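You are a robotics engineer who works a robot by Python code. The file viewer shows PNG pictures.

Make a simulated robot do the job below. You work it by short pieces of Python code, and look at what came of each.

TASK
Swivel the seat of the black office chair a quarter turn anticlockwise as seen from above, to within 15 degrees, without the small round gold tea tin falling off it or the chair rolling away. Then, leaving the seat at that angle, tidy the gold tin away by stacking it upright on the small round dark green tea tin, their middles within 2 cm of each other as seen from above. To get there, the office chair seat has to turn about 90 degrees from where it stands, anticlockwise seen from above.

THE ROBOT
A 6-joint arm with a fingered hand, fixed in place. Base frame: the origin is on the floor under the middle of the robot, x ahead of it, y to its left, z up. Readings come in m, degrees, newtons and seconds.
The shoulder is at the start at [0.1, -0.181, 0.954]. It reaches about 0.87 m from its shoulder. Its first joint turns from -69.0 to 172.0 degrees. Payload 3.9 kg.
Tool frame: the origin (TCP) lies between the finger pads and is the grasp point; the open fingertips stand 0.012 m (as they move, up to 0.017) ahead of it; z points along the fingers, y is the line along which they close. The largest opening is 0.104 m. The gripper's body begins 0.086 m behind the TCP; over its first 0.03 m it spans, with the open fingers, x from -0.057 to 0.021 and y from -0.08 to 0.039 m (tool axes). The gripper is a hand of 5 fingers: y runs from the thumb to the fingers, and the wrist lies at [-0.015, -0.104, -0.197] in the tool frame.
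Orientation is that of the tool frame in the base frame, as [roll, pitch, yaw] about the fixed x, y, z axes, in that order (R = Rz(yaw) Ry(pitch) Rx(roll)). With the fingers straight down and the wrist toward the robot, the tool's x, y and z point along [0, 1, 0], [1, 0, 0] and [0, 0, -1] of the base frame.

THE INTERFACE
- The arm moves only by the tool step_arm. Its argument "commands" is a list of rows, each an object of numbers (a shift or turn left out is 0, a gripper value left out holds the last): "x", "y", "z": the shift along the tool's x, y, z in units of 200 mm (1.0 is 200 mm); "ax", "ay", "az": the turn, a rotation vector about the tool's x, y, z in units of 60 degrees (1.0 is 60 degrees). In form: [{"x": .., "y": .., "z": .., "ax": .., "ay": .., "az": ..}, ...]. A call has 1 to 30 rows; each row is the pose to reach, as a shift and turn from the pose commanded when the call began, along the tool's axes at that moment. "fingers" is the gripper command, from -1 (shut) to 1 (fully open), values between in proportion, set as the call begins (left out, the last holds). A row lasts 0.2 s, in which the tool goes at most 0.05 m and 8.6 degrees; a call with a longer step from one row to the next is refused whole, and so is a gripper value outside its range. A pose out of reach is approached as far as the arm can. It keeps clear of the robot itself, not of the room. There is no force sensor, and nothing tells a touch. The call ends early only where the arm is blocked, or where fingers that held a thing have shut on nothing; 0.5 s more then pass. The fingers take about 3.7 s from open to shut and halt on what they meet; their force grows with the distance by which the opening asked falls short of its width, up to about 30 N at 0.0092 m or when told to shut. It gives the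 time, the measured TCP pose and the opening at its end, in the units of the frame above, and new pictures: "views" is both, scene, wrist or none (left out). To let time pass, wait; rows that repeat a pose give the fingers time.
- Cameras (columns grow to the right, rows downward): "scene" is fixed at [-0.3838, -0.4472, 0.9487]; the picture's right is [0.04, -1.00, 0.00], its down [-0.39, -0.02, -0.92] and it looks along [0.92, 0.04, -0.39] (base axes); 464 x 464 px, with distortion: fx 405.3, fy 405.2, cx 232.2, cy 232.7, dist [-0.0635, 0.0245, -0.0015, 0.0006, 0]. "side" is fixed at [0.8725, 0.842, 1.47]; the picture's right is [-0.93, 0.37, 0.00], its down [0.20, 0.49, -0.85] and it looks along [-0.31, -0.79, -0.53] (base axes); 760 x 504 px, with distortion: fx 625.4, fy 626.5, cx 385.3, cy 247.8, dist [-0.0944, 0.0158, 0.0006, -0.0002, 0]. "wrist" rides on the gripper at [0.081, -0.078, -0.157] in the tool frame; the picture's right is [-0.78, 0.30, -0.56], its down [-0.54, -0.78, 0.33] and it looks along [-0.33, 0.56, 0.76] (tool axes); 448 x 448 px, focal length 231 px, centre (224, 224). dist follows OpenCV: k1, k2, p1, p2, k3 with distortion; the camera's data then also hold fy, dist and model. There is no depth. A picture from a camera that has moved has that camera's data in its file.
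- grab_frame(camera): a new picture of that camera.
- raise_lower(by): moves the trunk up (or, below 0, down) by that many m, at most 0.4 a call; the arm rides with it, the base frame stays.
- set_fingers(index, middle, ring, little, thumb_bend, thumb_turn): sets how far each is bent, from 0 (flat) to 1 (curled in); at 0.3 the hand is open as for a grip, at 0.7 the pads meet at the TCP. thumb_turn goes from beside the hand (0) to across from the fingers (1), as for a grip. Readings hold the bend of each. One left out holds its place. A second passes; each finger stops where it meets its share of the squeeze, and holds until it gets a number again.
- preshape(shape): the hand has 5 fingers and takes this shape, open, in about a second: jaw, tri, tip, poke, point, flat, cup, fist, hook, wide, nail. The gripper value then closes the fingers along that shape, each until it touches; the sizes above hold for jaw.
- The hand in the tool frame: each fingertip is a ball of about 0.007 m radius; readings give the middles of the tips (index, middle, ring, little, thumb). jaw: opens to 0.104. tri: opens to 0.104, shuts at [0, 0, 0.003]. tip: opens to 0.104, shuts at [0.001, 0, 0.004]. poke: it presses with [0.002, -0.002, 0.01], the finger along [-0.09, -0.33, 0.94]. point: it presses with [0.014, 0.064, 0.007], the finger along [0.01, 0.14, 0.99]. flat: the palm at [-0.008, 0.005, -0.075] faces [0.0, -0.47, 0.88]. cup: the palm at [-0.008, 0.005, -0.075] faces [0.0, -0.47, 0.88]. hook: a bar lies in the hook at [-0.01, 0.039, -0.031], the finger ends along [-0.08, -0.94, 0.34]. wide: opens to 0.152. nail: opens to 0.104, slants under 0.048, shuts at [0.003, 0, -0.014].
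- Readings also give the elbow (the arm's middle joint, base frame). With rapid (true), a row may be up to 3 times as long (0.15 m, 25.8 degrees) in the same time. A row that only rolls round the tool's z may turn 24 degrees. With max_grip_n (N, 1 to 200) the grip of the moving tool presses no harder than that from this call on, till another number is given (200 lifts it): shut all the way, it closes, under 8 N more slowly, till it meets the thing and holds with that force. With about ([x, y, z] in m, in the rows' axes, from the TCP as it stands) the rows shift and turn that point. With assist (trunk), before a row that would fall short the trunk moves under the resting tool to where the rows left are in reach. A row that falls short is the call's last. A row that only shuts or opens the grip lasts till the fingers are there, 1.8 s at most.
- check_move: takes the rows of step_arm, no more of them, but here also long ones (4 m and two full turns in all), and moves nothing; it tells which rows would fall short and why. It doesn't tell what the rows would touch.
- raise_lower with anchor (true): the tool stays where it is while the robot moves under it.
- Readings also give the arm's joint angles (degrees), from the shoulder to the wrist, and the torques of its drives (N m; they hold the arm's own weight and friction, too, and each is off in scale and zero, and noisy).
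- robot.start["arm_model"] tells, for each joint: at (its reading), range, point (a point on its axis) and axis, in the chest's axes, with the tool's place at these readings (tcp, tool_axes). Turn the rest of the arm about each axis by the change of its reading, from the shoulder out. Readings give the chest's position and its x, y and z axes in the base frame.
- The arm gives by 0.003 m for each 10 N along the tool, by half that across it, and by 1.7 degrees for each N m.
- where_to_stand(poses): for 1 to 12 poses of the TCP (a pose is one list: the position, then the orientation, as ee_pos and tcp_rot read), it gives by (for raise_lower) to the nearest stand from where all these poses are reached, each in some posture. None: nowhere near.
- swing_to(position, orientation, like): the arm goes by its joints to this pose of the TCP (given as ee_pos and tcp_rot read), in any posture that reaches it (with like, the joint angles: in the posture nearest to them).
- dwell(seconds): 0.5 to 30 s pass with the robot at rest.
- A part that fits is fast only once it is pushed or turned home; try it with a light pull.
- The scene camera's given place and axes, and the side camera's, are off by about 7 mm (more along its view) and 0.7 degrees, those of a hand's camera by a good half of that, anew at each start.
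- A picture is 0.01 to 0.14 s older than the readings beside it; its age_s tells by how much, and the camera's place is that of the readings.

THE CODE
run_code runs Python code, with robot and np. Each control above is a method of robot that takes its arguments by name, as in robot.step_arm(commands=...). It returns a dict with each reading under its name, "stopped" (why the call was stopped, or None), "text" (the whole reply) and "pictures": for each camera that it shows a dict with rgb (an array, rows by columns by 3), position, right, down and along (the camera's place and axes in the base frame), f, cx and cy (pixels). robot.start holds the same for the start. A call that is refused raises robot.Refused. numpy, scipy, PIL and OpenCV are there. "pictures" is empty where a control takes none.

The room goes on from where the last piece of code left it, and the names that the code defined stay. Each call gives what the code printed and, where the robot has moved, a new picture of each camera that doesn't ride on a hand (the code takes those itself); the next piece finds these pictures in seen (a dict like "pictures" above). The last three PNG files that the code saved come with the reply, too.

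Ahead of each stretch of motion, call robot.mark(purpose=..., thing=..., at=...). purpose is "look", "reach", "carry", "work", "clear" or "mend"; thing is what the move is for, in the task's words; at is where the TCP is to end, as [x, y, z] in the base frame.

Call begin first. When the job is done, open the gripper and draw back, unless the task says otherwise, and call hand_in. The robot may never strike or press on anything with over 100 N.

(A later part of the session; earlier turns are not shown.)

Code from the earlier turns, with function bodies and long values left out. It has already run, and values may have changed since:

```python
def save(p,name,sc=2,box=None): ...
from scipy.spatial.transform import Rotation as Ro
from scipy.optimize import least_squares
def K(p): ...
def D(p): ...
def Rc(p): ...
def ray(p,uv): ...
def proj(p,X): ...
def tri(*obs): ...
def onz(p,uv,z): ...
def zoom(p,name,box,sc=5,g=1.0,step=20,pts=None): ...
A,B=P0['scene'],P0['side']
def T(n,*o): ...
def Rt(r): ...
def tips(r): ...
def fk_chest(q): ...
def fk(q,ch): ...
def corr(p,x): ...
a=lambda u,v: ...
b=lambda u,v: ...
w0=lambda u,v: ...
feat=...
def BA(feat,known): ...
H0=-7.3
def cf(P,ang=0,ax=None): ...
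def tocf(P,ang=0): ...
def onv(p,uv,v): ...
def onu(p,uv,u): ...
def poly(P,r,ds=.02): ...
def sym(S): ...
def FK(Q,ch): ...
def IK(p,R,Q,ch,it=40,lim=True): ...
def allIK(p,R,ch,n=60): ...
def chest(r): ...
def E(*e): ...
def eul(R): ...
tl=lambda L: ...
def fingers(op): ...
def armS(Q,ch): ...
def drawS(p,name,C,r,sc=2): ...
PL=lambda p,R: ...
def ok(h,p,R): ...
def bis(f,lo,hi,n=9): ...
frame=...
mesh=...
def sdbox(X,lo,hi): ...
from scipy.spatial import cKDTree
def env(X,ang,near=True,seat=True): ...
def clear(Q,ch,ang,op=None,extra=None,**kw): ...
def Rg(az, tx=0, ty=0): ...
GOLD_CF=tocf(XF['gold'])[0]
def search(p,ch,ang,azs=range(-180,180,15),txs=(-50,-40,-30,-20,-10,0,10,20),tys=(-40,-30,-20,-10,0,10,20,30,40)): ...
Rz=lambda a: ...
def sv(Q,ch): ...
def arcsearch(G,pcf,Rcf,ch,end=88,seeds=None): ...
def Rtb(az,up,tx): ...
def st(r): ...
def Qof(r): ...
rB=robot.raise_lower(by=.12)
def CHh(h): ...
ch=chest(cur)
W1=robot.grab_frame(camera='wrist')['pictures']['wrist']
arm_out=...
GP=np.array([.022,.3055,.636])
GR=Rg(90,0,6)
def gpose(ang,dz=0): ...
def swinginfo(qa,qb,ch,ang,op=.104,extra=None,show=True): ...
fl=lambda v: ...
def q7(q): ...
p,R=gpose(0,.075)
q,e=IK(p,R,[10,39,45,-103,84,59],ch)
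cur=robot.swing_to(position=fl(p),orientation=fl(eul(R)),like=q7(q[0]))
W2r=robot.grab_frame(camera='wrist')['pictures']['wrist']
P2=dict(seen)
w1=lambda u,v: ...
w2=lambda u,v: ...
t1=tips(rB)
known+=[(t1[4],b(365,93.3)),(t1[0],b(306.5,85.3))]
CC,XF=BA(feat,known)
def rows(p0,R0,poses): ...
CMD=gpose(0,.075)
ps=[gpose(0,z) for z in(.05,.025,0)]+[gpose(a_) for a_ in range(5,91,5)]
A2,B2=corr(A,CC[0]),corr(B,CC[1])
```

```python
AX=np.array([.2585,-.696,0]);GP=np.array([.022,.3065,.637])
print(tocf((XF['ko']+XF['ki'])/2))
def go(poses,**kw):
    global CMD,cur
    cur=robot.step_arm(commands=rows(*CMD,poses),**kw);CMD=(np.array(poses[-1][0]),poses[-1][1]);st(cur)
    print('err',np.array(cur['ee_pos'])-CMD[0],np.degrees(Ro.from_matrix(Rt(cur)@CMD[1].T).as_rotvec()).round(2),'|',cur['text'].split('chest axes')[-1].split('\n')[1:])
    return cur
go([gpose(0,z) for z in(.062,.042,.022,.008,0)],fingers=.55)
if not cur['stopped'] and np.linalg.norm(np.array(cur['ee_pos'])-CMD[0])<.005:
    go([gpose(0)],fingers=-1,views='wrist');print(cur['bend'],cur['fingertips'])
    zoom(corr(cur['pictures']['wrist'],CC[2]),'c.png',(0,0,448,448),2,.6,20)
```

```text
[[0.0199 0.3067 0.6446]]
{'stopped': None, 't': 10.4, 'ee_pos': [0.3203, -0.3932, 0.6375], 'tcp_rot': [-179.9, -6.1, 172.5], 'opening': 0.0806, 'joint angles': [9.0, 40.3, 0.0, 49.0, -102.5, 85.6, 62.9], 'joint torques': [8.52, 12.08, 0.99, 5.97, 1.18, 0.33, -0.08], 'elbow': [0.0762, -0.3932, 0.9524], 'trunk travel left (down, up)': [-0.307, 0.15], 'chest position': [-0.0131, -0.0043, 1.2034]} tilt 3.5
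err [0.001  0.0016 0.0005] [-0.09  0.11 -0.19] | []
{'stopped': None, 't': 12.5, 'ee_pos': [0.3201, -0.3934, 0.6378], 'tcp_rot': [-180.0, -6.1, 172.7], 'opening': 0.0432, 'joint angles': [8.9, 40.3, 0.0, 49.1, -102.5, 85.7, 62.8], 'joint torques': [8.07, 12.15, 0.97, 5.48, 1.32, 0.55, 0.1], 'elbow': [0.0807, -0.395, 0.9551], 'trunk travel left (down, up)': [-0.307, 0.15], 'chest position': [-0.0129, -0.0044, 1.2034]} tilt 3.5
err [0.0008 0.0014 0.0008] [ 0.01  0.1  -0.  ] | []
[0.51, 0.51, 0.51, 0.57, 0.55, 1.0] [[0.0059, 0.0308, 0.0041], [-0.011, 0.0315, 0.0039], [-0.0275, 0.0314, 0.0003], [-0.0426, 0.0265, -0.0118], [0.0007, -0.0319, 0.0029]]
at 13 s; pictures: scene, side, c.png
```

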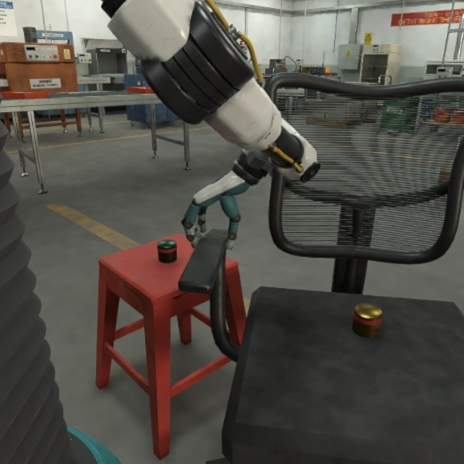

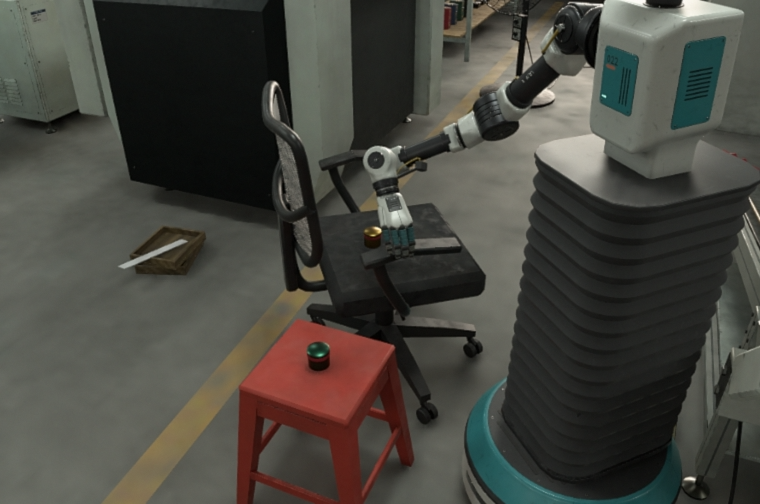

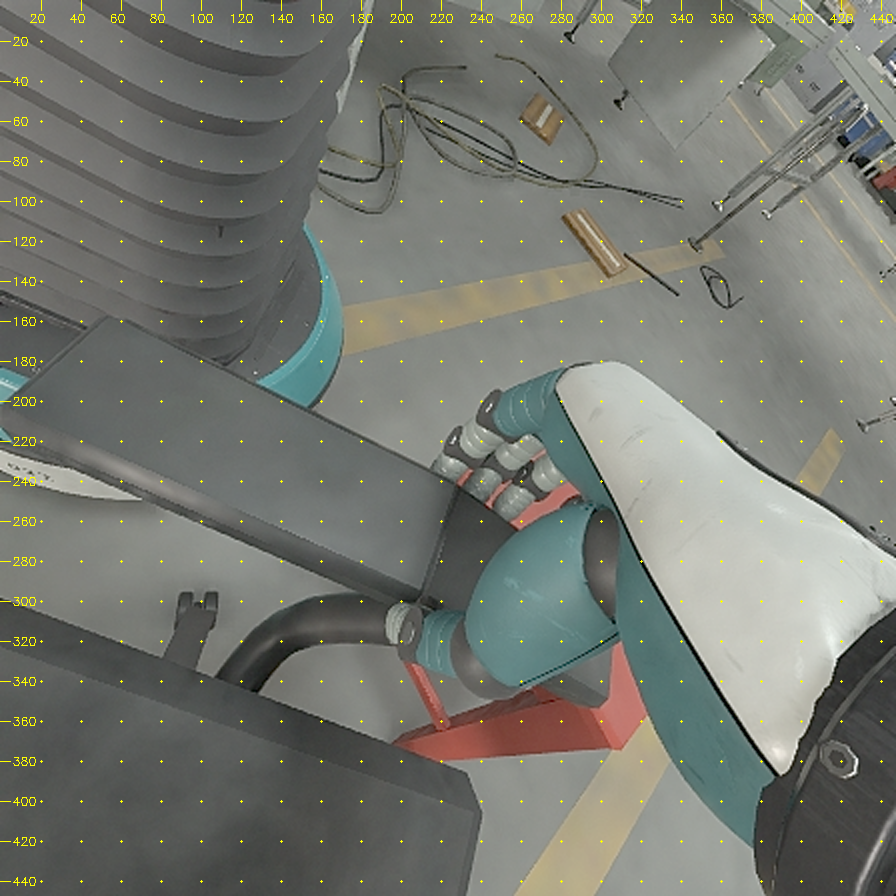

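```python
Wg=cur['pictures']['wrist']
def ease(n,k=.25):
    t=(np.arange(n)+.5)/n;v=np.minimum(1,np.minimum(t,1-t)/k);return np.cumsum(v)/v.sum()
robot.mark(purpose='work',thing='black office chair seat',at=fl(gpose(88)[0]))
go([gpose(30*t) for t in ease(14)],views='wrist');print(cur['bend'],cur['fingertips'])
wheel=np.array([onz(B2,u,.028) for u in [(426,413),(472,348)]]+[onz(B2,u,.1) for u in [(424,394),(474,327),(309,305)]])
def chk(ang,wp=None):
    pts_=np.vstack([cf(arm_out,ang),cf(sym(np.c_[frame,np.zeros(len(frame))])[:,:3],ang),cf(GOLD_CF,ang),wheel])
    a_=robot.grab_frame(camera='scene')['pictures']['scene'];b_=robot.grab_frame(camera='side')['pictures']['side']
    zoom(corr(a_,CC[0]),'a.png',(0,0,464,464),2,.6,20,pts_);zoom(corr(b_,CC[1]),'b.png',(220,40,600,450),2.6,.6,20,pts_)
    if wp:zoom(corr(wp,CC[2]),'c.png',(0,0,448,448),2,.6,20,pts_[(pts_-wp['position'])@wp['along']>.03])
chk(30,cur['pictures']['wrist'])
```

```text
{'stopped': None, 't': 15.8, 'ee_pos': [0.1601, -0.4033, 0.6368], 'tcp_rot': [179.7, -5.8, -157.3], 'opening': 0.0424, 'joint angles': [-17.6, 49.7, 0.0, 70.2, -98.2, 87.3, 43.7], 'joint torques': [2.24, 13.88, 1.04, 3.36, 0.08, 0.07, 0.06], 'elbow': [-0.0235, -0.4349, 0.9942], 'trunk travel left (down, up)': [-0.307, 0.15], 'chest position': [-0.0149, -0.0044, 1.203]} tilt 3.4
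err [-0.0004  0.0015 -0.0002] [ 0.35 -0.07 -0.03] | []
[0.51, 0.51, 0.51, 0.57, 0.55, 1.0] [[0.0063, 0.0319, 0.0041], [-0.011, 0.0315, 0.0039], [-0.0267, 0.0329, -0.0002], [-0.0426, 0.0265, -0.0118], [0.0007, -0.0319, 0.0029]]
at 16 s; pictures: scene, side, a.png, b.png, c.png
```

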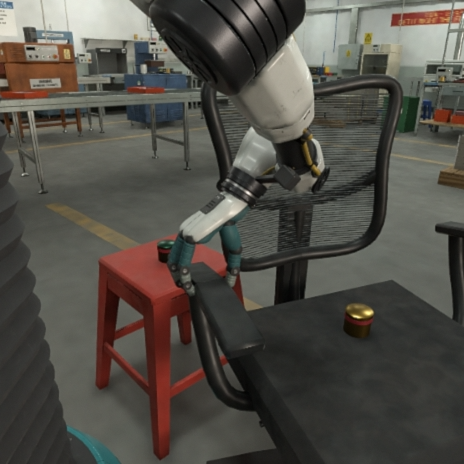

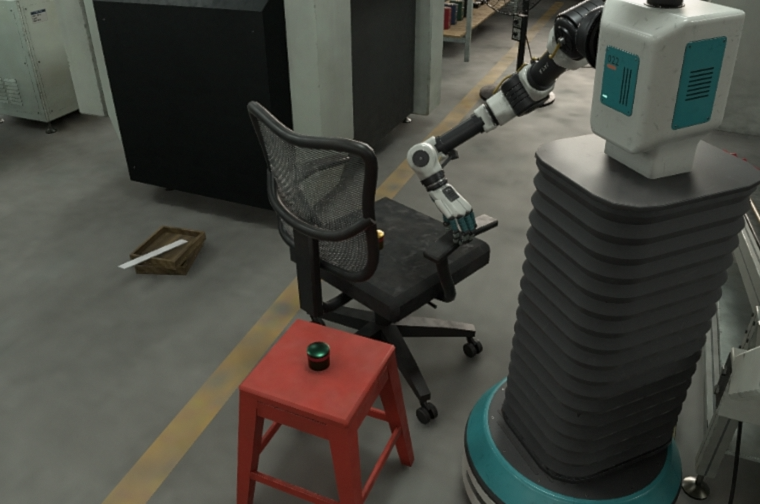

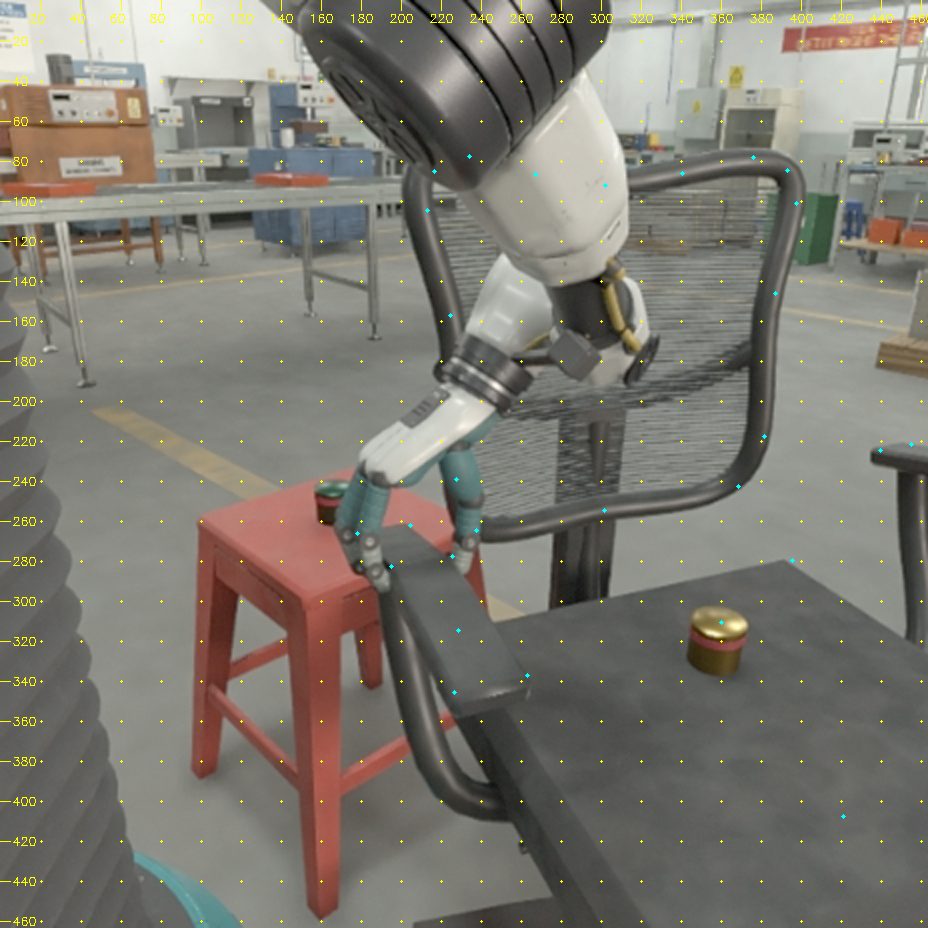

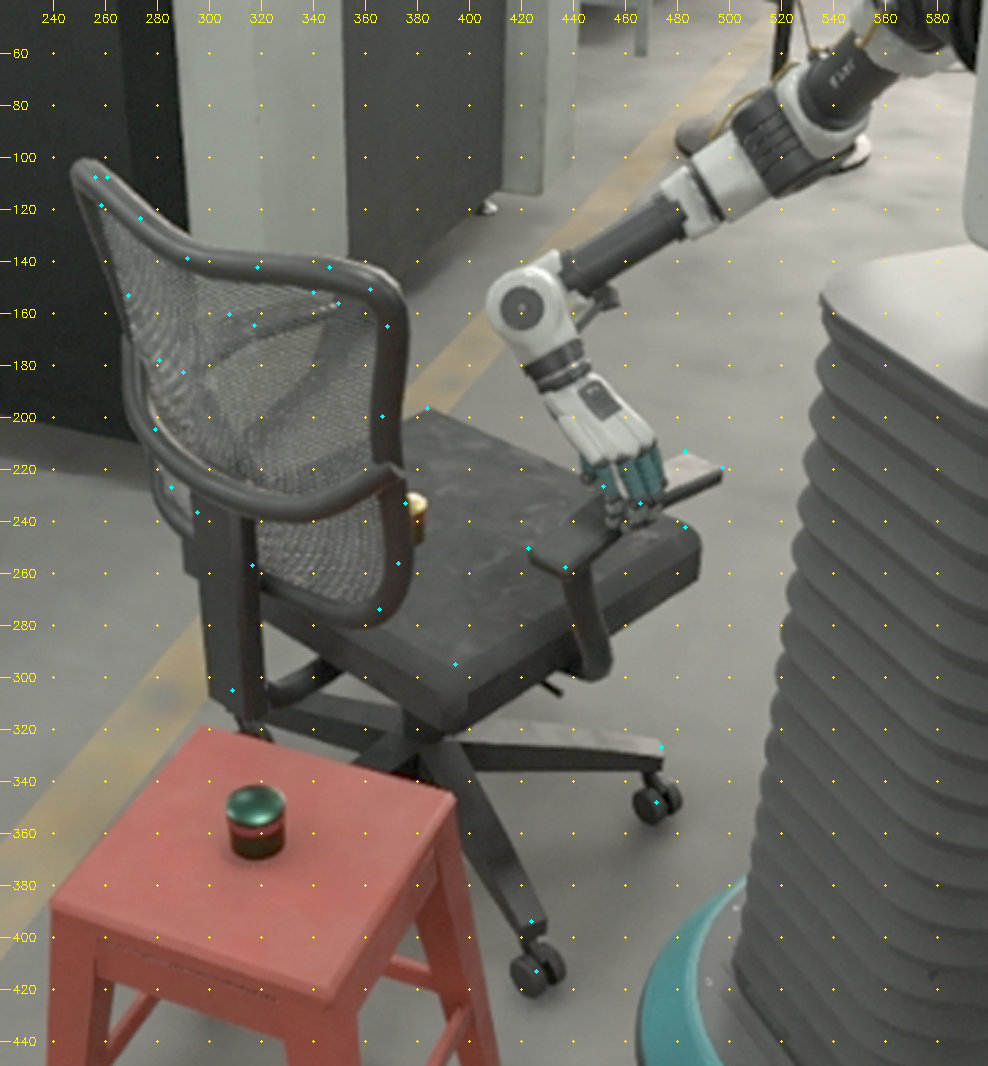

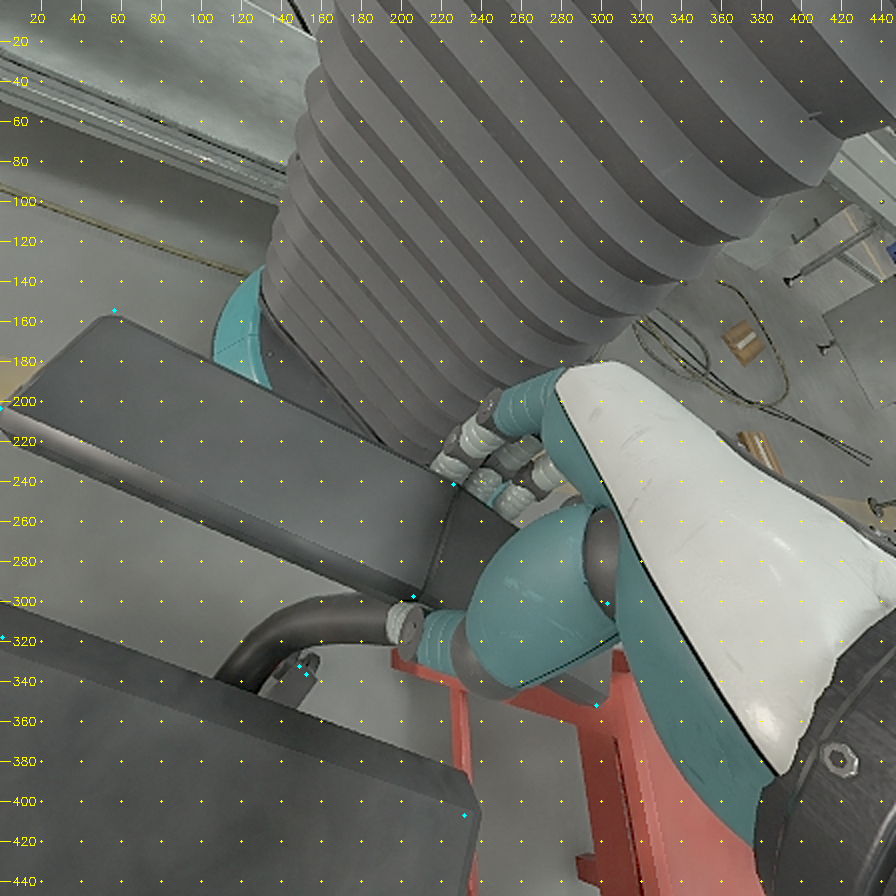

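```python
GOLD_CF=tocf(XF['gold'])[0];print(GOLD_CF)
C,r_,_,_=armS(Qof(cur),chest(cur));drawS(corr(seen['scene'],CC[0]),'a.png',C[0],r_);drawS(corr(seen['side'],CC[1]),'b.png',C[0],r_)
def search2(p,ch,ang,azs,txs,tys,seeds):
    G=np.array([(a_,b_,c_) for a_ in azs for b_ in txs for c_ in tys]);Rs=np.array([Rg(*g) for g in G]);res=[]
    for sd in seeds:
        Q,e=IK(np.array(p),Rs,np.tile(sd,(len(G),1)),ch,40)
        Q2,e2=IK(np.array(p)+[0,0,.06],Rs,Q,ch,20);m=(e<1e-3)
        if m.any():
            o=clear(Q[m],ch,ang);o2=clear(Q2[m],ch,ang)
            res.append(np.c_[G[m],Q[m],o['back']*1000,o['near']*1000,sv(Q[m],ch)*1000,o2['back']*1000,sv(Q2[m],ch)*1000*(e2[m]<1e-3)])
    return np.unique(np.vstack(res).round(0),axis=0).astype(int)
for ang in(86,90):
  for h in(.06,.08,.10,.12):
    g=cf(GOLD_CF,ang)[0];g[2]=.494
    r1=search2(g,CHh(h),ang,range(-110,11,10),(-15,-10,-5,0,5,10),(-10,-5,0,5,10,15),([-24,56,77,5,-30,100],[-26,58,78,148,30,-45],[-26,58,78,-150,30,-100]))
    r1=r1[(r1[:,11]>40)];print(ang,h);print(r1[np.argsort(-r1[:,9]+.5*np.hypot(r1[:,1],r1[:,2]))[:5]])
```

```text
[ 0.0318 -0.0009  0.5113]
86 0.06
[[-70 -10  10 -29  55  75 -23 -28 135  51  48  48  49   0]
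 [-60 -10   0 -28  55  76 -18 -30 117  48  57  52  39   0]
 [-70  -5  10 -30  57  76 -12 -26 128  48  63  45  28   0]
 [-60  -5   0 -29  58  78  -5 -29 108  44  74  50  43   0]
 [-50  -5  -5 -29  58  77  -8 -25 101  45  73  43  40   0]]
86 0.08
[[-50   0   0 -23  54  72  13 -21  77  46  86  41  67   0]
 [-60   0   5 -23  54  72  10 -23  91  47  82  45  67   0]
 [-70   0  10 -23  53  72   5 -25 105  49  76  49  68   0]
 [-60   0   0 -21  53  74  10 -30  86  43  89  56  66   0]
 [-50  -5  -5 -22  51  72  -5 -25  89  46  70  48  59  14]]
86 0.1
[[-50   0   0 -17  49  66  16 -21  66  39  89  43  72  32]
 [-60 -15  15 -21  56  68 149  17 -46  49  71  41  73  54]
 [-60 -15  10 -21  57  69 160  21 -60  47  84  47  64  53]
 [-60   0   5 -17  49  66  12 -23  81  40  85  46  73  35]
 [-70 -15  15 -20  56  70 161  27 -53  47  87  59  67   0]]
86 0.12
[[-70 -15  15 -15  51  63 158  23 -57  37  88  52  67   0]
 [-40 -15 -10 -15  53  64 162  18 -93  33  98  42  38   0]
 [-50   0   0 -11  45  60  18 -20  58  23  97  41  65  43]
 [-60   0   5 -11  44  59  13 -21  73  25  92  44  65  47]
 [-70   0  10 -12  44  59   7 -22  89  26  86  47  62  51]]
90 0.06
[[-50 -15  -5 -29  54  72 -38 -26 127  36  50  42   3   0]
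 [-70 -10  10 -30  55  75 -24 -28 136  35  56  48  17   0]
 [-60 -10   0 -29  56  77 -18 -30 118  32  66  51  35   0]
 [-50 -10  -5 -30  56  75 -24 -25 115  32  64  41  30   0]
 [-70 -15  10 -29  52  73 -34 -31 142  35  45  51  37   0]]
90 0.08
[[-50   0   0 -23  54  72  12 -21  78  28  93  41  56   0]
 [-70  -5  10 -24  51  71 -10 -25 118  33  68  48  53  17]
 [-60   0   5 -24  54  72   9 -23  92  29  89  44  58   0]
 [-70   0  10 -24  53  72   5 -25 106  31  84  49  58   0]
 [-50  -5  -5 -23  52  72  -6 -25  90  29  80  47  53  11]]
90 0.1
[[-60 -15  10 -21  57  69 160  21 -59  28  90  48  59  54]
 [-60 -15  15 -22  57  69 148  17 -46  29  76  41  60  55]
 [-50   0   0 -17  49  67  15 -21  67  17  98  43  56  31]
 [-40 -15 -10 -20  58  71 163  23 -87  26 104  49  36   0]
 [-60   0   5 -17  49  66  12 -23  81  18  94  46  56  34]]
90 0.12
[[-40 -15 -10 -15  53  64 162  19 -92  15 105  43  36   0]
 [-70 -15  15 -16  52  64 158  23 -56  16  95  53  56   0]
 [-50   0   0 -12  45  60  18 -20  58   2 107  41  46  43]
 [-60   0   5 -12  44  60  13 -21  73   4 103  44  46  46]
 [-70   0  10 -12  44  59   7 -22  90   6  97  47  45  51]]
at 16 s; pictures: a.png, b.png
```

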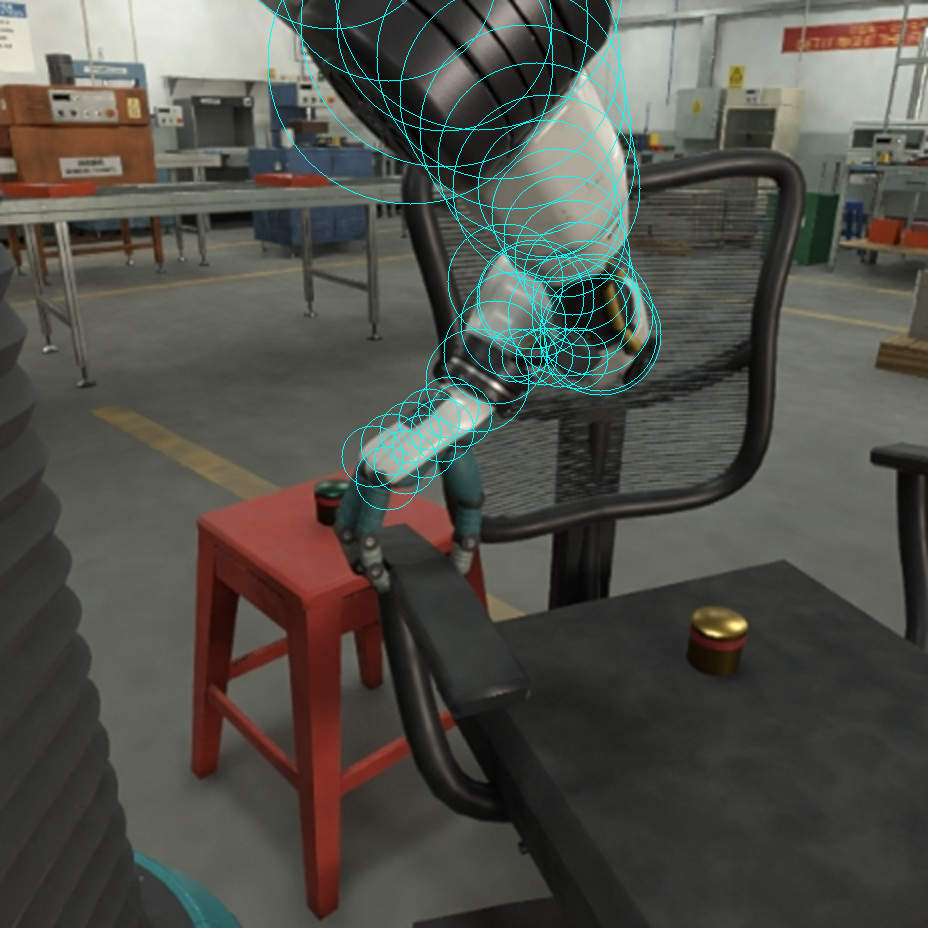

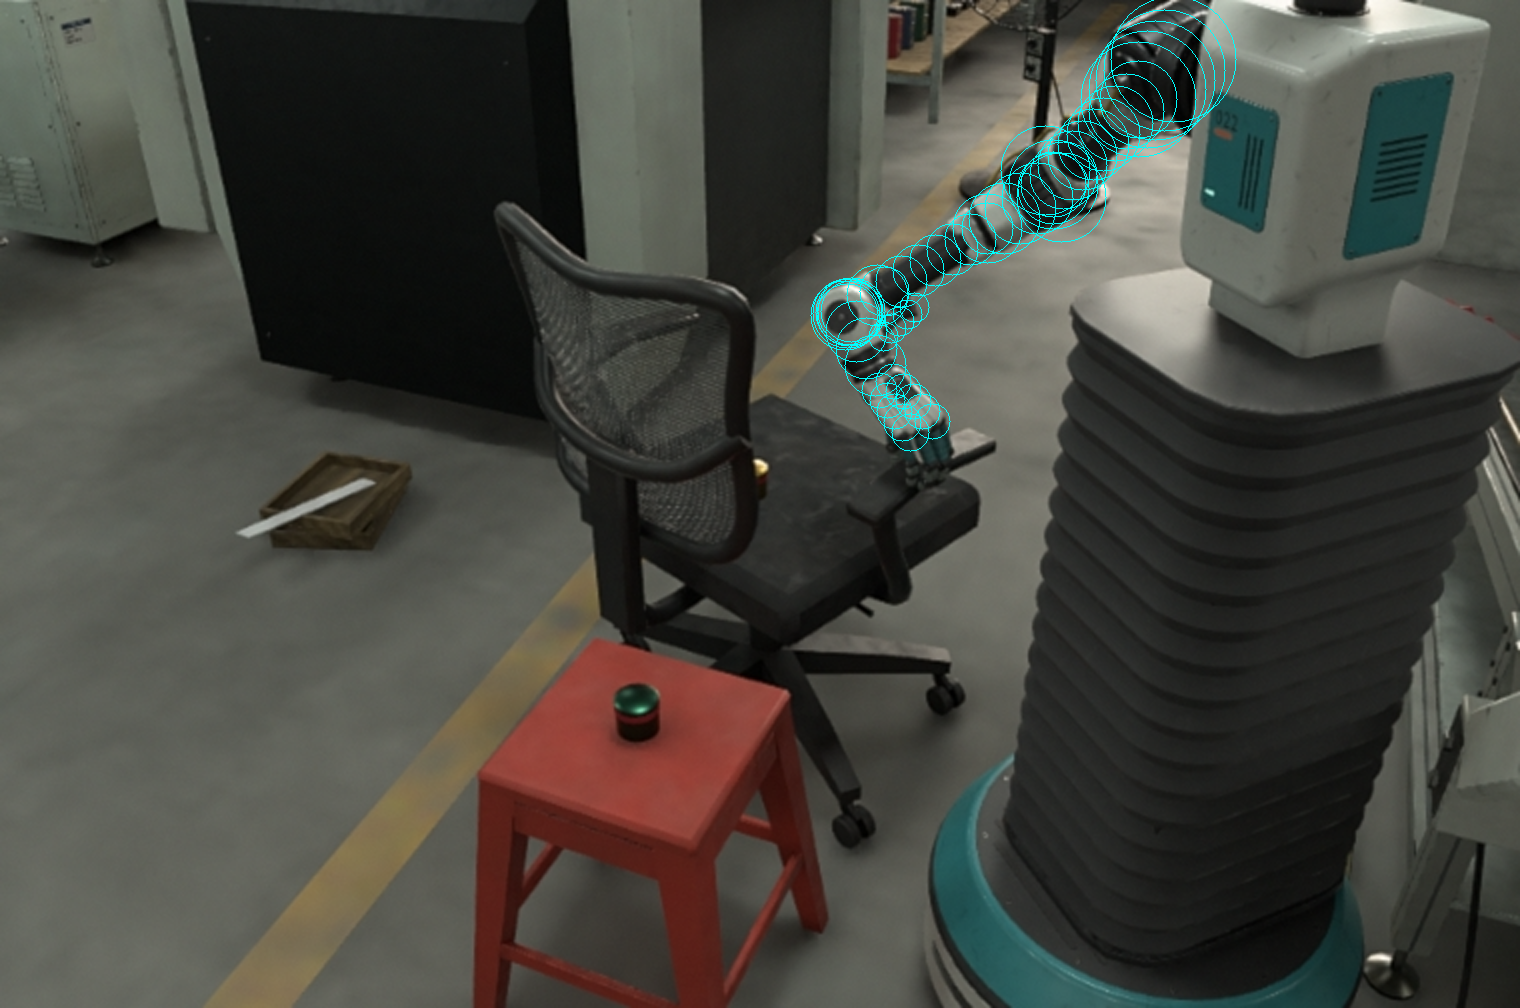

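```python
ANG=85.5
angs=30+(ANG-30)*ease(22,.2)
ps=[gpose(a_) for a_ in angs]
def track(ps,q,ch):
    out=[]
    for p,R in ps:
        Q,e=IK(np.array(p),R,q,ch);q=Q[0];out.append(q)
        if e[0]>1e-3:print('IK miss',p,e)
    return np.array(out)
Q=track(ps,Qof(cur),chest(cur));o=clear(Q,chest(cur),angs);print({k:v.min().round(3) for k,v in o.items()})
c=robot.check_move(commands=rows(*CMD,ps))['text'];print(c)
if c.startswith('every') and o['back'].min()>.03:
    robot.mark(purpose='work',thing='black office chair seat',at=fl(ps[-1][0]))
    go(ps,views='wrist');chk(ANG,cur['pictures']['wrist'])
```

```text
{'back': np.float64(0.078), 'near': np.float64(0.042), 'far': np.float64(0.433), 'seat': np.float64(0.235), 'stool': np.float64(0.325), 'col': np.float64(0.184)}
every row is in reach
fingertips at the last pose, as now bent (base frame): [[-0.07, -0.612, 0.634], [-0.066, -0.595, 0.632], [-0.064, -0.579, 0.634], [-0.053, -0.563, 0.645], [-0.006, -0.619, 0.634]]
{'stopped': None, 't': 20.6, 'ee_pos': [-0.0385, -0.6106, 0.6371], 'tcp_rot': [179.7, -5.7, -101.5], 'opening': 0.0426, 'joint angles': [-44.8, 65.0, 0.0, 58.5, -104.0, 69.2, -18.7], 'joint torques': [-0.74, 13.74, 0.99, 0.04, 0.28, -0.29, 0.08], 'elbow': [-0.0563, -0.4805, 1.0839], 'trunk travel left (down, up)': [-0.307, 0.15], 'chest position': [-0.0155, -0.0045, 1.2035]} tilt 3.4
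err [-0.0015  0.0012  0.0001] [0.35 0.23 0.27] | []
at 21 s; pictures: scene, side, a.png, b.png, c.png
```

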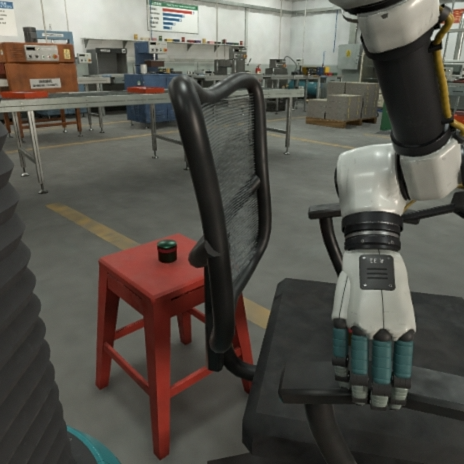

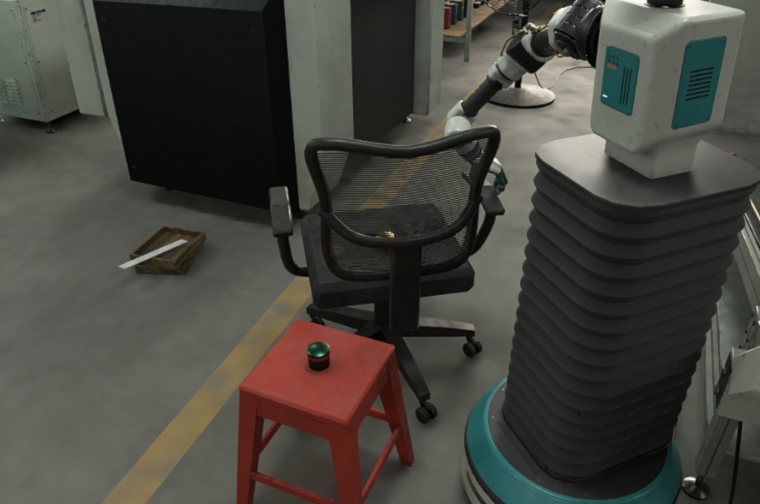

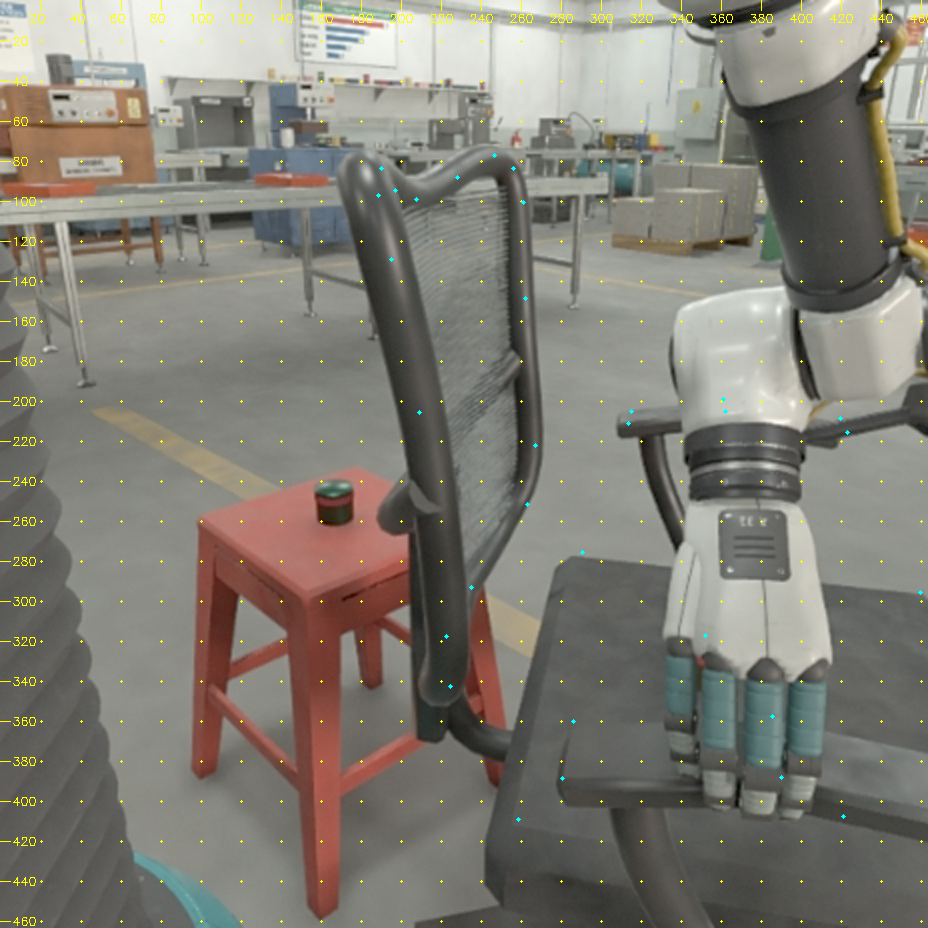

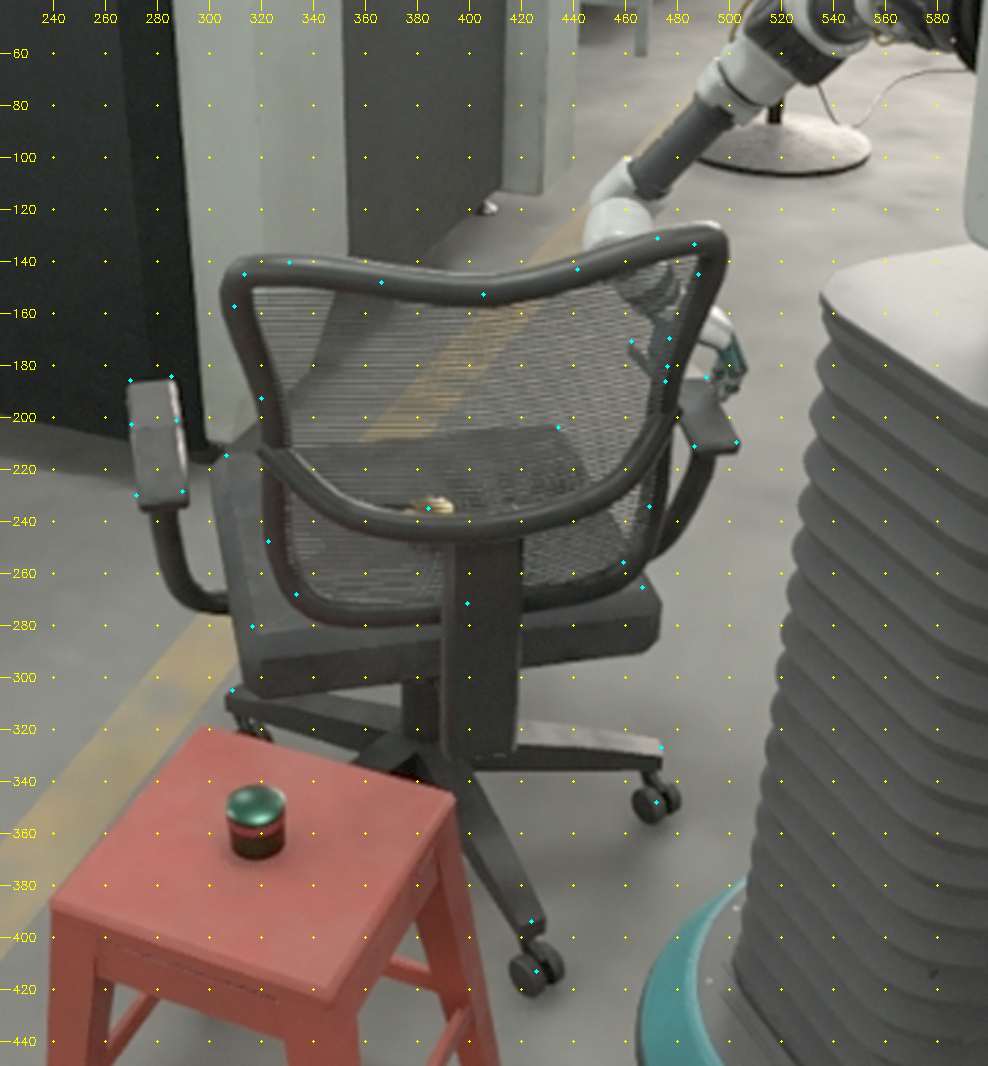

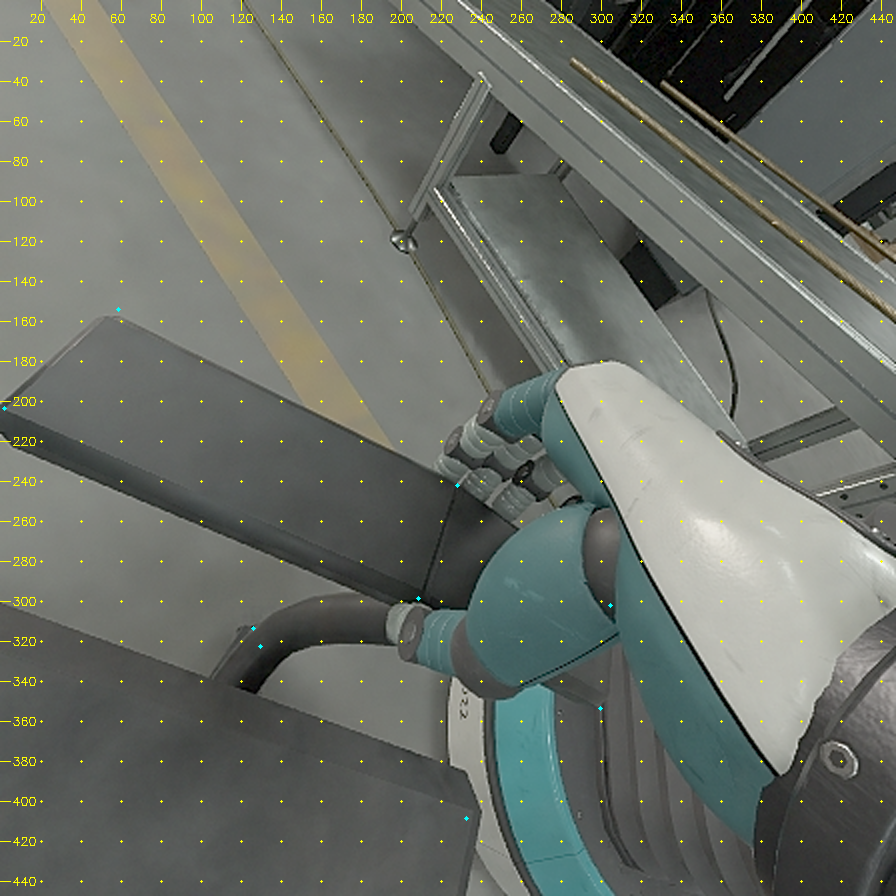

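```python
P3=dict(seen);A3=corr(P3['scene'],CC[0]);B3=corr(P3['side'],CC[1])
def curve(L,n=30): L=np.array(L,float);return np.vstack([np.linspace(a_,b_,n) for a_,b_ in zip(L[:-1],L[1:])])
def match(uvB,cA):
    best=min(((tri((A3,u),(B3,uvB))) for u in curve(cA)),key=lambda t:np.abs(t[1]).sum());return best
ANG=86.
nearE=[]
for uv in [(491,131.5),(494.5,141),(484.5,165),(477.5,187),(473.5,215),(470,238),(461,258)]:
    X,r=match(uv,[(179,84),(183,105),(191,135),(201,175),(209,205),(217,240),(222,290),(222,340)]);nearE.append(X);print(X,tocf(X,ANG),r)
farE=[]
for uv in [(313,144),(309.5,156),(319,190),(325,225),(327,258),(335,272)]:
    X,r=match(uv,[(248,77),(256,84),(259,100),(259,150),(264,190),(266,225),(262,250)]);farE.append(X);print(X,tocf(X,ANG),r)
# rigid fit of the seat from armrest corners
obs=[(B3,(268.5,186.5),(-.123,-.329,.63)),(B3,(287,185.5),(-.123,-.281,.63)),(B3,(272,231.5),(.132,-.329,.618)),(B3,(292,230),(.132,-.281,.618)),(B3,(504,210.5),(.132,.329,.618)),(A3,(278,390),(.132,.329,.618)),(A3,(283,363),(.132,.281,.618))]
so=least_squares(lambda x:np.concatenate([proj(p,cf(X,x[0],np.r_[x[1:],0]))[0]-uv for p,uv,X in obs]),[86,.2585,-.696]);print(so.x,so.fun)
zoom(B3,'b.png',(350,210,420,270),12,.5,10,cf(GOLD_CF,ANG))
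```

```text
[ 0.1014 -0.38    0.922 ] [[0.2791 0.216  0.922 ]] [array([ 0., -0.]), array([-0.,  0.])]
[ 0.0831 -0.3894  0.8913] [[0.2663 0.2321 0.8913]] [array([-0.1,  0.1]), array([-0., -0.])]
[ 0.0976 -0.4027  0.8235] [[0.2561 0.2153 0.8235]] [array([-0., -0.]), array([-0.,  0.])]
[ 0.1041 -0.4169  0.7563] [[0.2435 0.2061 0.7563]] [array([ 0. , -0.1]), array([0. , 0.1])]
[ 0.1033 -0.4268  0.6686] [[0.2336 0.2049 0.6686]] [array([-0.1,  0. ]), array([-0., -0.])]
[ 0.1076 -0.4275  0.597 ] [[0.2338 0.2006 0.597 ]] [array([ 0.2, -0.2]), array([0.1, 0.1])]
[ 0.1374 -0.4227  0.5456] [[0.2443 0.1723 0.5456]] [array([-1.7,  1.7]), array([-0.9, -0.9])]
[ 0.5228 -0.4642  0.9221] [[ 0.2791 -0.2138  0.9221]] [array([-0.,  0.]), array([ 0., -0.])]
[ 0.5287 -0.4805  0.8866] [[ 0.2643 -0.2228  0.8866]] [array([-0.,  0.]), array([-0., -0.])]
[ 0.5095 -0.4844  0.792 ] [[ 0.2567 -0.2047  0.792 ]] [array([ 0. , -0.1]), array([0. , 0.1])]
[ 0.4955 -0.4989  0.6836] [[ 0.2397 -0.1938  0.6836]] [array([-0.1,  0.1]), array([-0. , -0.1])]
[ 0.4938 -0.5037  0.5798] [[ 0.2347 -0.1931  0.5798]] [array([ 0., -0.]), array([0. , 0.1])]
[ 0.4792 -0.4953  0.5432] [[ 0.2401 -0.1771  0.5432]] [array([-1.6,  2. ]), array([-1.2, -1.9])]
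[85.9159  0.2573 -0.6924] [ 1.7745  0.3985 -0.9854  0.0674  1.3638  0.1767 -0.9779  0.0235 -0.462  -0.0099 -0.0858  0.3485  0.2129 -0.8325]
at 21 s; pictures: b.png
```

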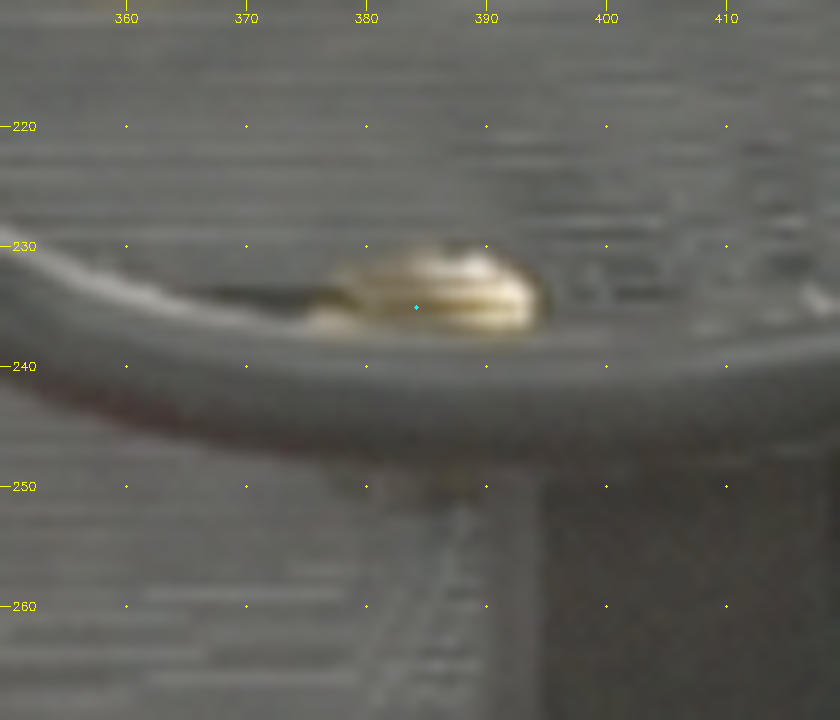

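```python
AX=np.array([.2565,-.693,0]);ANG=85.9
frame=[(.312,0,.897),(.30,.09,.912),(.285,.17,.93),(.277,.214,.922),(.264,.229,.89),(.255,.212,.82),(.242,.204,.755),(.232,.202,.66),(.232,.198,.595),(.24,.175,.545),(.26,0,.53)]
CS=sym(np.vstack([poly(frame,.015,.01),poly([(.25,.21,.72),(.29,.16,.69),(.31,.07,.66),(.315,0,.65)],.015),poly([(.315,.025,.65),(.305,.022,.36)],.02),poly([(.095,.305,.6),(.071,.305,.528),(.03,.305,.454),(0,.25,.39)],.015)]+mesh));TR=cKDTree(CS[:,:3])
gold=cf(GOLD_CF,ANG)[0];print(gold,onz(B3,(385.3,235.3),.511))
ch=chest(cur)
for dz in(.03,.045,.06,.08):
    Q=track([(CMD[0]+[0,0,dz],CMD[1])],Qof(cur),ch);print(dz,Q.round(0),sv(Q,ch))
for h in(.095,.11):
    g=gold.copy();g[2]=.497
    r1=search2(g,CHh(h),ANG,range(-110,-29,5),(-10,-5,0,5),(-10,-5,0,5,10),([-24,56,77,5,-30,100],))
    r1=r1[(r1[:,11]>40)&(r1[:,9]>22)];print(h);print(r1[np.argsort(-r1[:,9]-.5*r1[:,13]+.7*np.hypot(r1[:,1],r1[:,2]))[:10]])
Rp=Rg(-55,0,0)
for h in np.linspace(.22,.1,5):
    Q=track([(np.r_[gold[:2],.56+h-.1],Rp)],[-20,50,65,10,-25,80],CHh(h));print(h,Q.round(0),sv(Q,CHh(h)),{k:float(v.min().round(3)) for k,v in clear(Q,CHh(h),ANG).items()})
qb=track([(np.r_[gold[:2],.68],Rp)],[-20,50,65,10,-25,80],ch)[0]
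qa=track([(CMD[0]+[0,0,.05],CMD[1])],Qof(cur),ch)[0]
swinginfo(qa,qb,ch,ANG)
```

```text
[ 0.2637 -0.662   0.5113] [ 0.2629 -0.6631  0.511 ]
0.03 [[-55.  73.  64. -94.  65. -16.]] [0.0441]
0.045 [[-66.  80.  67. -83.  58. -16.]] [0.0249]
IK miss [-0.037  -0.6118  0.697 ] [0.0807]
0.06 [[-66.  86.  67. -73.  55. -17.]] [0.0046]
IK miss [-0.037  -0.6118  0.717 ] [0.0291]
0.08 [[-66. 100.  70. -50.  41. -20.]] [0.0344]
0.095
[[-60  -5   5 -21  49  67  -8 -20 101  43  64  41  70  31]
 [-55  -5   0 -20  48  68  -6 -22  92  39  70  45  69  33]
 [-60   0   0 -18  50  71   9 -30  82  34  91  59  65  34]
 [-55   0   0 -19  50  70  11 -26  77  36  90  51  67  29]
 [-65   0   5 -19  50  70   9 -28  90  37  87  55  67  32]
 [-65   0   0 -17  49  71   9 -34  86  30  94  66  63  39]
 [-70 -10  10 -21  46  65 -26 -24 126  35  47  42  58  48]
 [-65 -10   5 -20  46  66 -22 -25 116  33  53  46  57  47]
 [-50   0   0 -20  51  69  14 -22  72  37  89  43  68  23]
 [-70   0  10 -20  50  69   6 -25 100  40  78  51  69  31]]
0.11
[[-55   0   0 -15  47  65  12 -25  71  30  93  50  70  44]
 [-60   0   5 -16  47  65  12 -23  79  34  89  46  71  41]
 [-50   0   0 -15  47  65  16 -21  64  32  93  43  71  37]
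 [-60   0   0 -14  46  66   9 -29  77  25  95  58  64  51]
 [-65   0   5 -15  46  65   9 -27  85  29  90  54  67  48]
 [-45   0  -5 -15  47  65  13 -23  59  31  94  47  68  41]
 [-65   0  10 -17  47  64   9 -20  88  36  80  42  72  38]
 [-55  -5   0 -16  45  63  -6 -21  87  29  73  43  61  44]
 [-70   0  10 -16  46  64   6 -24  94  31  82  50  65  46]
 [-65  -5   5 -16  45  63  -7 -24  98  26  72  49  55  51]]
0.22 [[-30.  58.  78.  16. -32.  81.]] [0.0532] {'back': 0.084, 'near': 0.211, 'far': 0.26, 'seat': 0.263, 'stool': 0.462, 'col': 0.345}
0.19 [[-31.  60.  79.  15. -31.  84.]] [0.0502] {'back': 0.081, 'near': 0.187, 'far': 0.25, 'seat': 0.233, 'stool': 0.438, 'col': 0.332}
0.16 [[-33.  61.  80.  13. -30.  89.]] [0.046] {'back': 0.08, 'near': 0.164, 'far': 0.243, 'seat': 0.203, 'stool': 0.415, 'col': 0.306}
0.13 [[-35.  64.  81.  11. -28.  95.]] [0.0402] {'back': 0.081, 'near': 0.142, 'far': 0.239, 'seat': 0.173, 'stool': 0.393, 'col': 0.28}
0.1 [[-38.  67.  81.   7. -25. 104.]] [0.0323] {'back': 0.07, 'near': 0.122, 'far': 0.239, 'seat': 0.143, 'stool': 0.371, 'col': 0.253}
IK miss [-0.037  -0.6118  0.687 ] [0.0644]
dev 0.035 sink 0.009 {'back': 0.049, 'near': 0.01, 'far': 0.209, 'seat': 0.161, 'stool': 0.385, 'col': 0.337}
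[[ 0.0216 -0.6125  0.6851  0.0001 -0.5123  1.1612]
 [ 0.0811 -0.6035  0.6724 -0.011  -0.5104  1.1537]
 [ 0.1372 -0.6038  0.6713 -0.0211 -0.5078  1.1447]
 [ 0.1852 -0.6121  0.6783 -0.03   -0.5046  1.1343]
 [ 0.2226 -0.6261  0.6894 -0.0375 -0.5006  1.1227]
 [ 0.2486 -0.6428  0.7004 -0.0436 -0.496   1.1099]
 [ 0.2637 -0.659   0.7082 -0.048  -0.4907  1.0963]
 [ 0.2701 -0.6714  0.7105 -0.0508 -0.4848  1.0819]
 [ 0.2703 -0.6775  0.7062 -0.0517 -0.4783  1.0671]
 [ 0.2673 -0.6749  0.6956 -0.0509 -0.4711  1.0519]
 [ 0.2637 -0.662   0.68   -0.0481 -0.4633  1.0366]]
at 21 s; pictures: none, as the robot has not moved
```

```python
vdir=Rz(H0+ANG)@np.array([0,1.,0]);udir=Rz(H0+ANG)@np.array([1.,0,0])
def liftp(dz,tx,ty,inw):
    return [(CMD[0]+[0,0,dz*t]-vdir*inw*t**2,CMD[1]@Ro.from_euler('XY',[tx*t,ty*t],degrees=True).as_matrix()) for t in ease(5,.3)]
for a_ in[(.055,-12,0,0),(.06,-15,0,.01),(.06,-15,-8,.01),(.065,-12,-12,.015),(.07,-18,-10,.015)]:
    ps=liftp(*a_);Q=track(ps,Qof(cur),ch);print(a_,Q[-1].round(0),sv(Q,ch),clear(Q,ch,ANG,.104)['near'],robot.check_move(commands=rows(*CMD,ps))['text'].split('\n')[0])
    swinginfo(Q[-1],qb,ch,ANG,show=False)
```

```text
(0.055, -12, 0, 0) [ -43.   70.   59. -105.   85.  -17.] [0.0596 0.0556 0.0518 0.0485 0.0474] [0.0226 0.0242 0.0271 0.0328 0.0352] every row is in reach
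dev 0.086 sink 0.03 {'back': 0.031, 'near': -0.001, 'far': 0.183, 'seat': 0.147, 'stool': 0.337, 'col': 0.322}
(0.06, -15, 0, 0.01) [ -36.   68.   57. -111.   92.  -19.] [0.0596 0.0556 0.0526 0.0505 0.05  ] [0.0225 0.0248 0.0309 0.0399 0.0435] every row is in reach
dev 0.093 sink 0.03 {'back': 0.039, 'near': 0.003, 'far': 0.175, 'seat': 0.149, 'stool': 0.328, 'col': 0.318}
(0.06, -15, -8, 0.01) [ -32.   67.   49. -109.   95.  -29.] [0.0591 0.0543 0.0505 0.0477 0.0469] [0.0225 0.0253 0.0309 0.0399 0.0435] every row is in reach
dev 0.072 sink 0.029 {'back': 0.045, 'near': 0.003, 'far': 0.175, 'seat': 0.149, 'stool': 0.34, 'col': 0.334}
(0.065, -12, -12, 0.015) [ -35.   68.   48. -101.   92.  -34.] [0.0587 0.0524 0.0474 0.0437 0.0427] [0.0224 0.0251 0.0354 0.0482 0.0531] every row is in reach
dev 0.063 sink 0.021 {'back': 0.053, 'near': 0.008, 'far': 0.179, 'seat': 0.155, 'stool': 0.353, 'col': 0.338}
(0.07, -18, -10, 0.015) [ -26.   66.   45. -113.  101.  -33.] [0.0588 0.0533 0.0494 0.0463 0.0452] [0.0224 0.0264 0.0344 0.0465 0.0511] every row is in reach
dev 0.081 sink 0.026 {'back': 0.055, 'near': 0.012, 'far': 0.171, 'seat': 0.153, 'stool': 0.339, 'col': 0.336}
at 21 s; pictures: scene, side
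```

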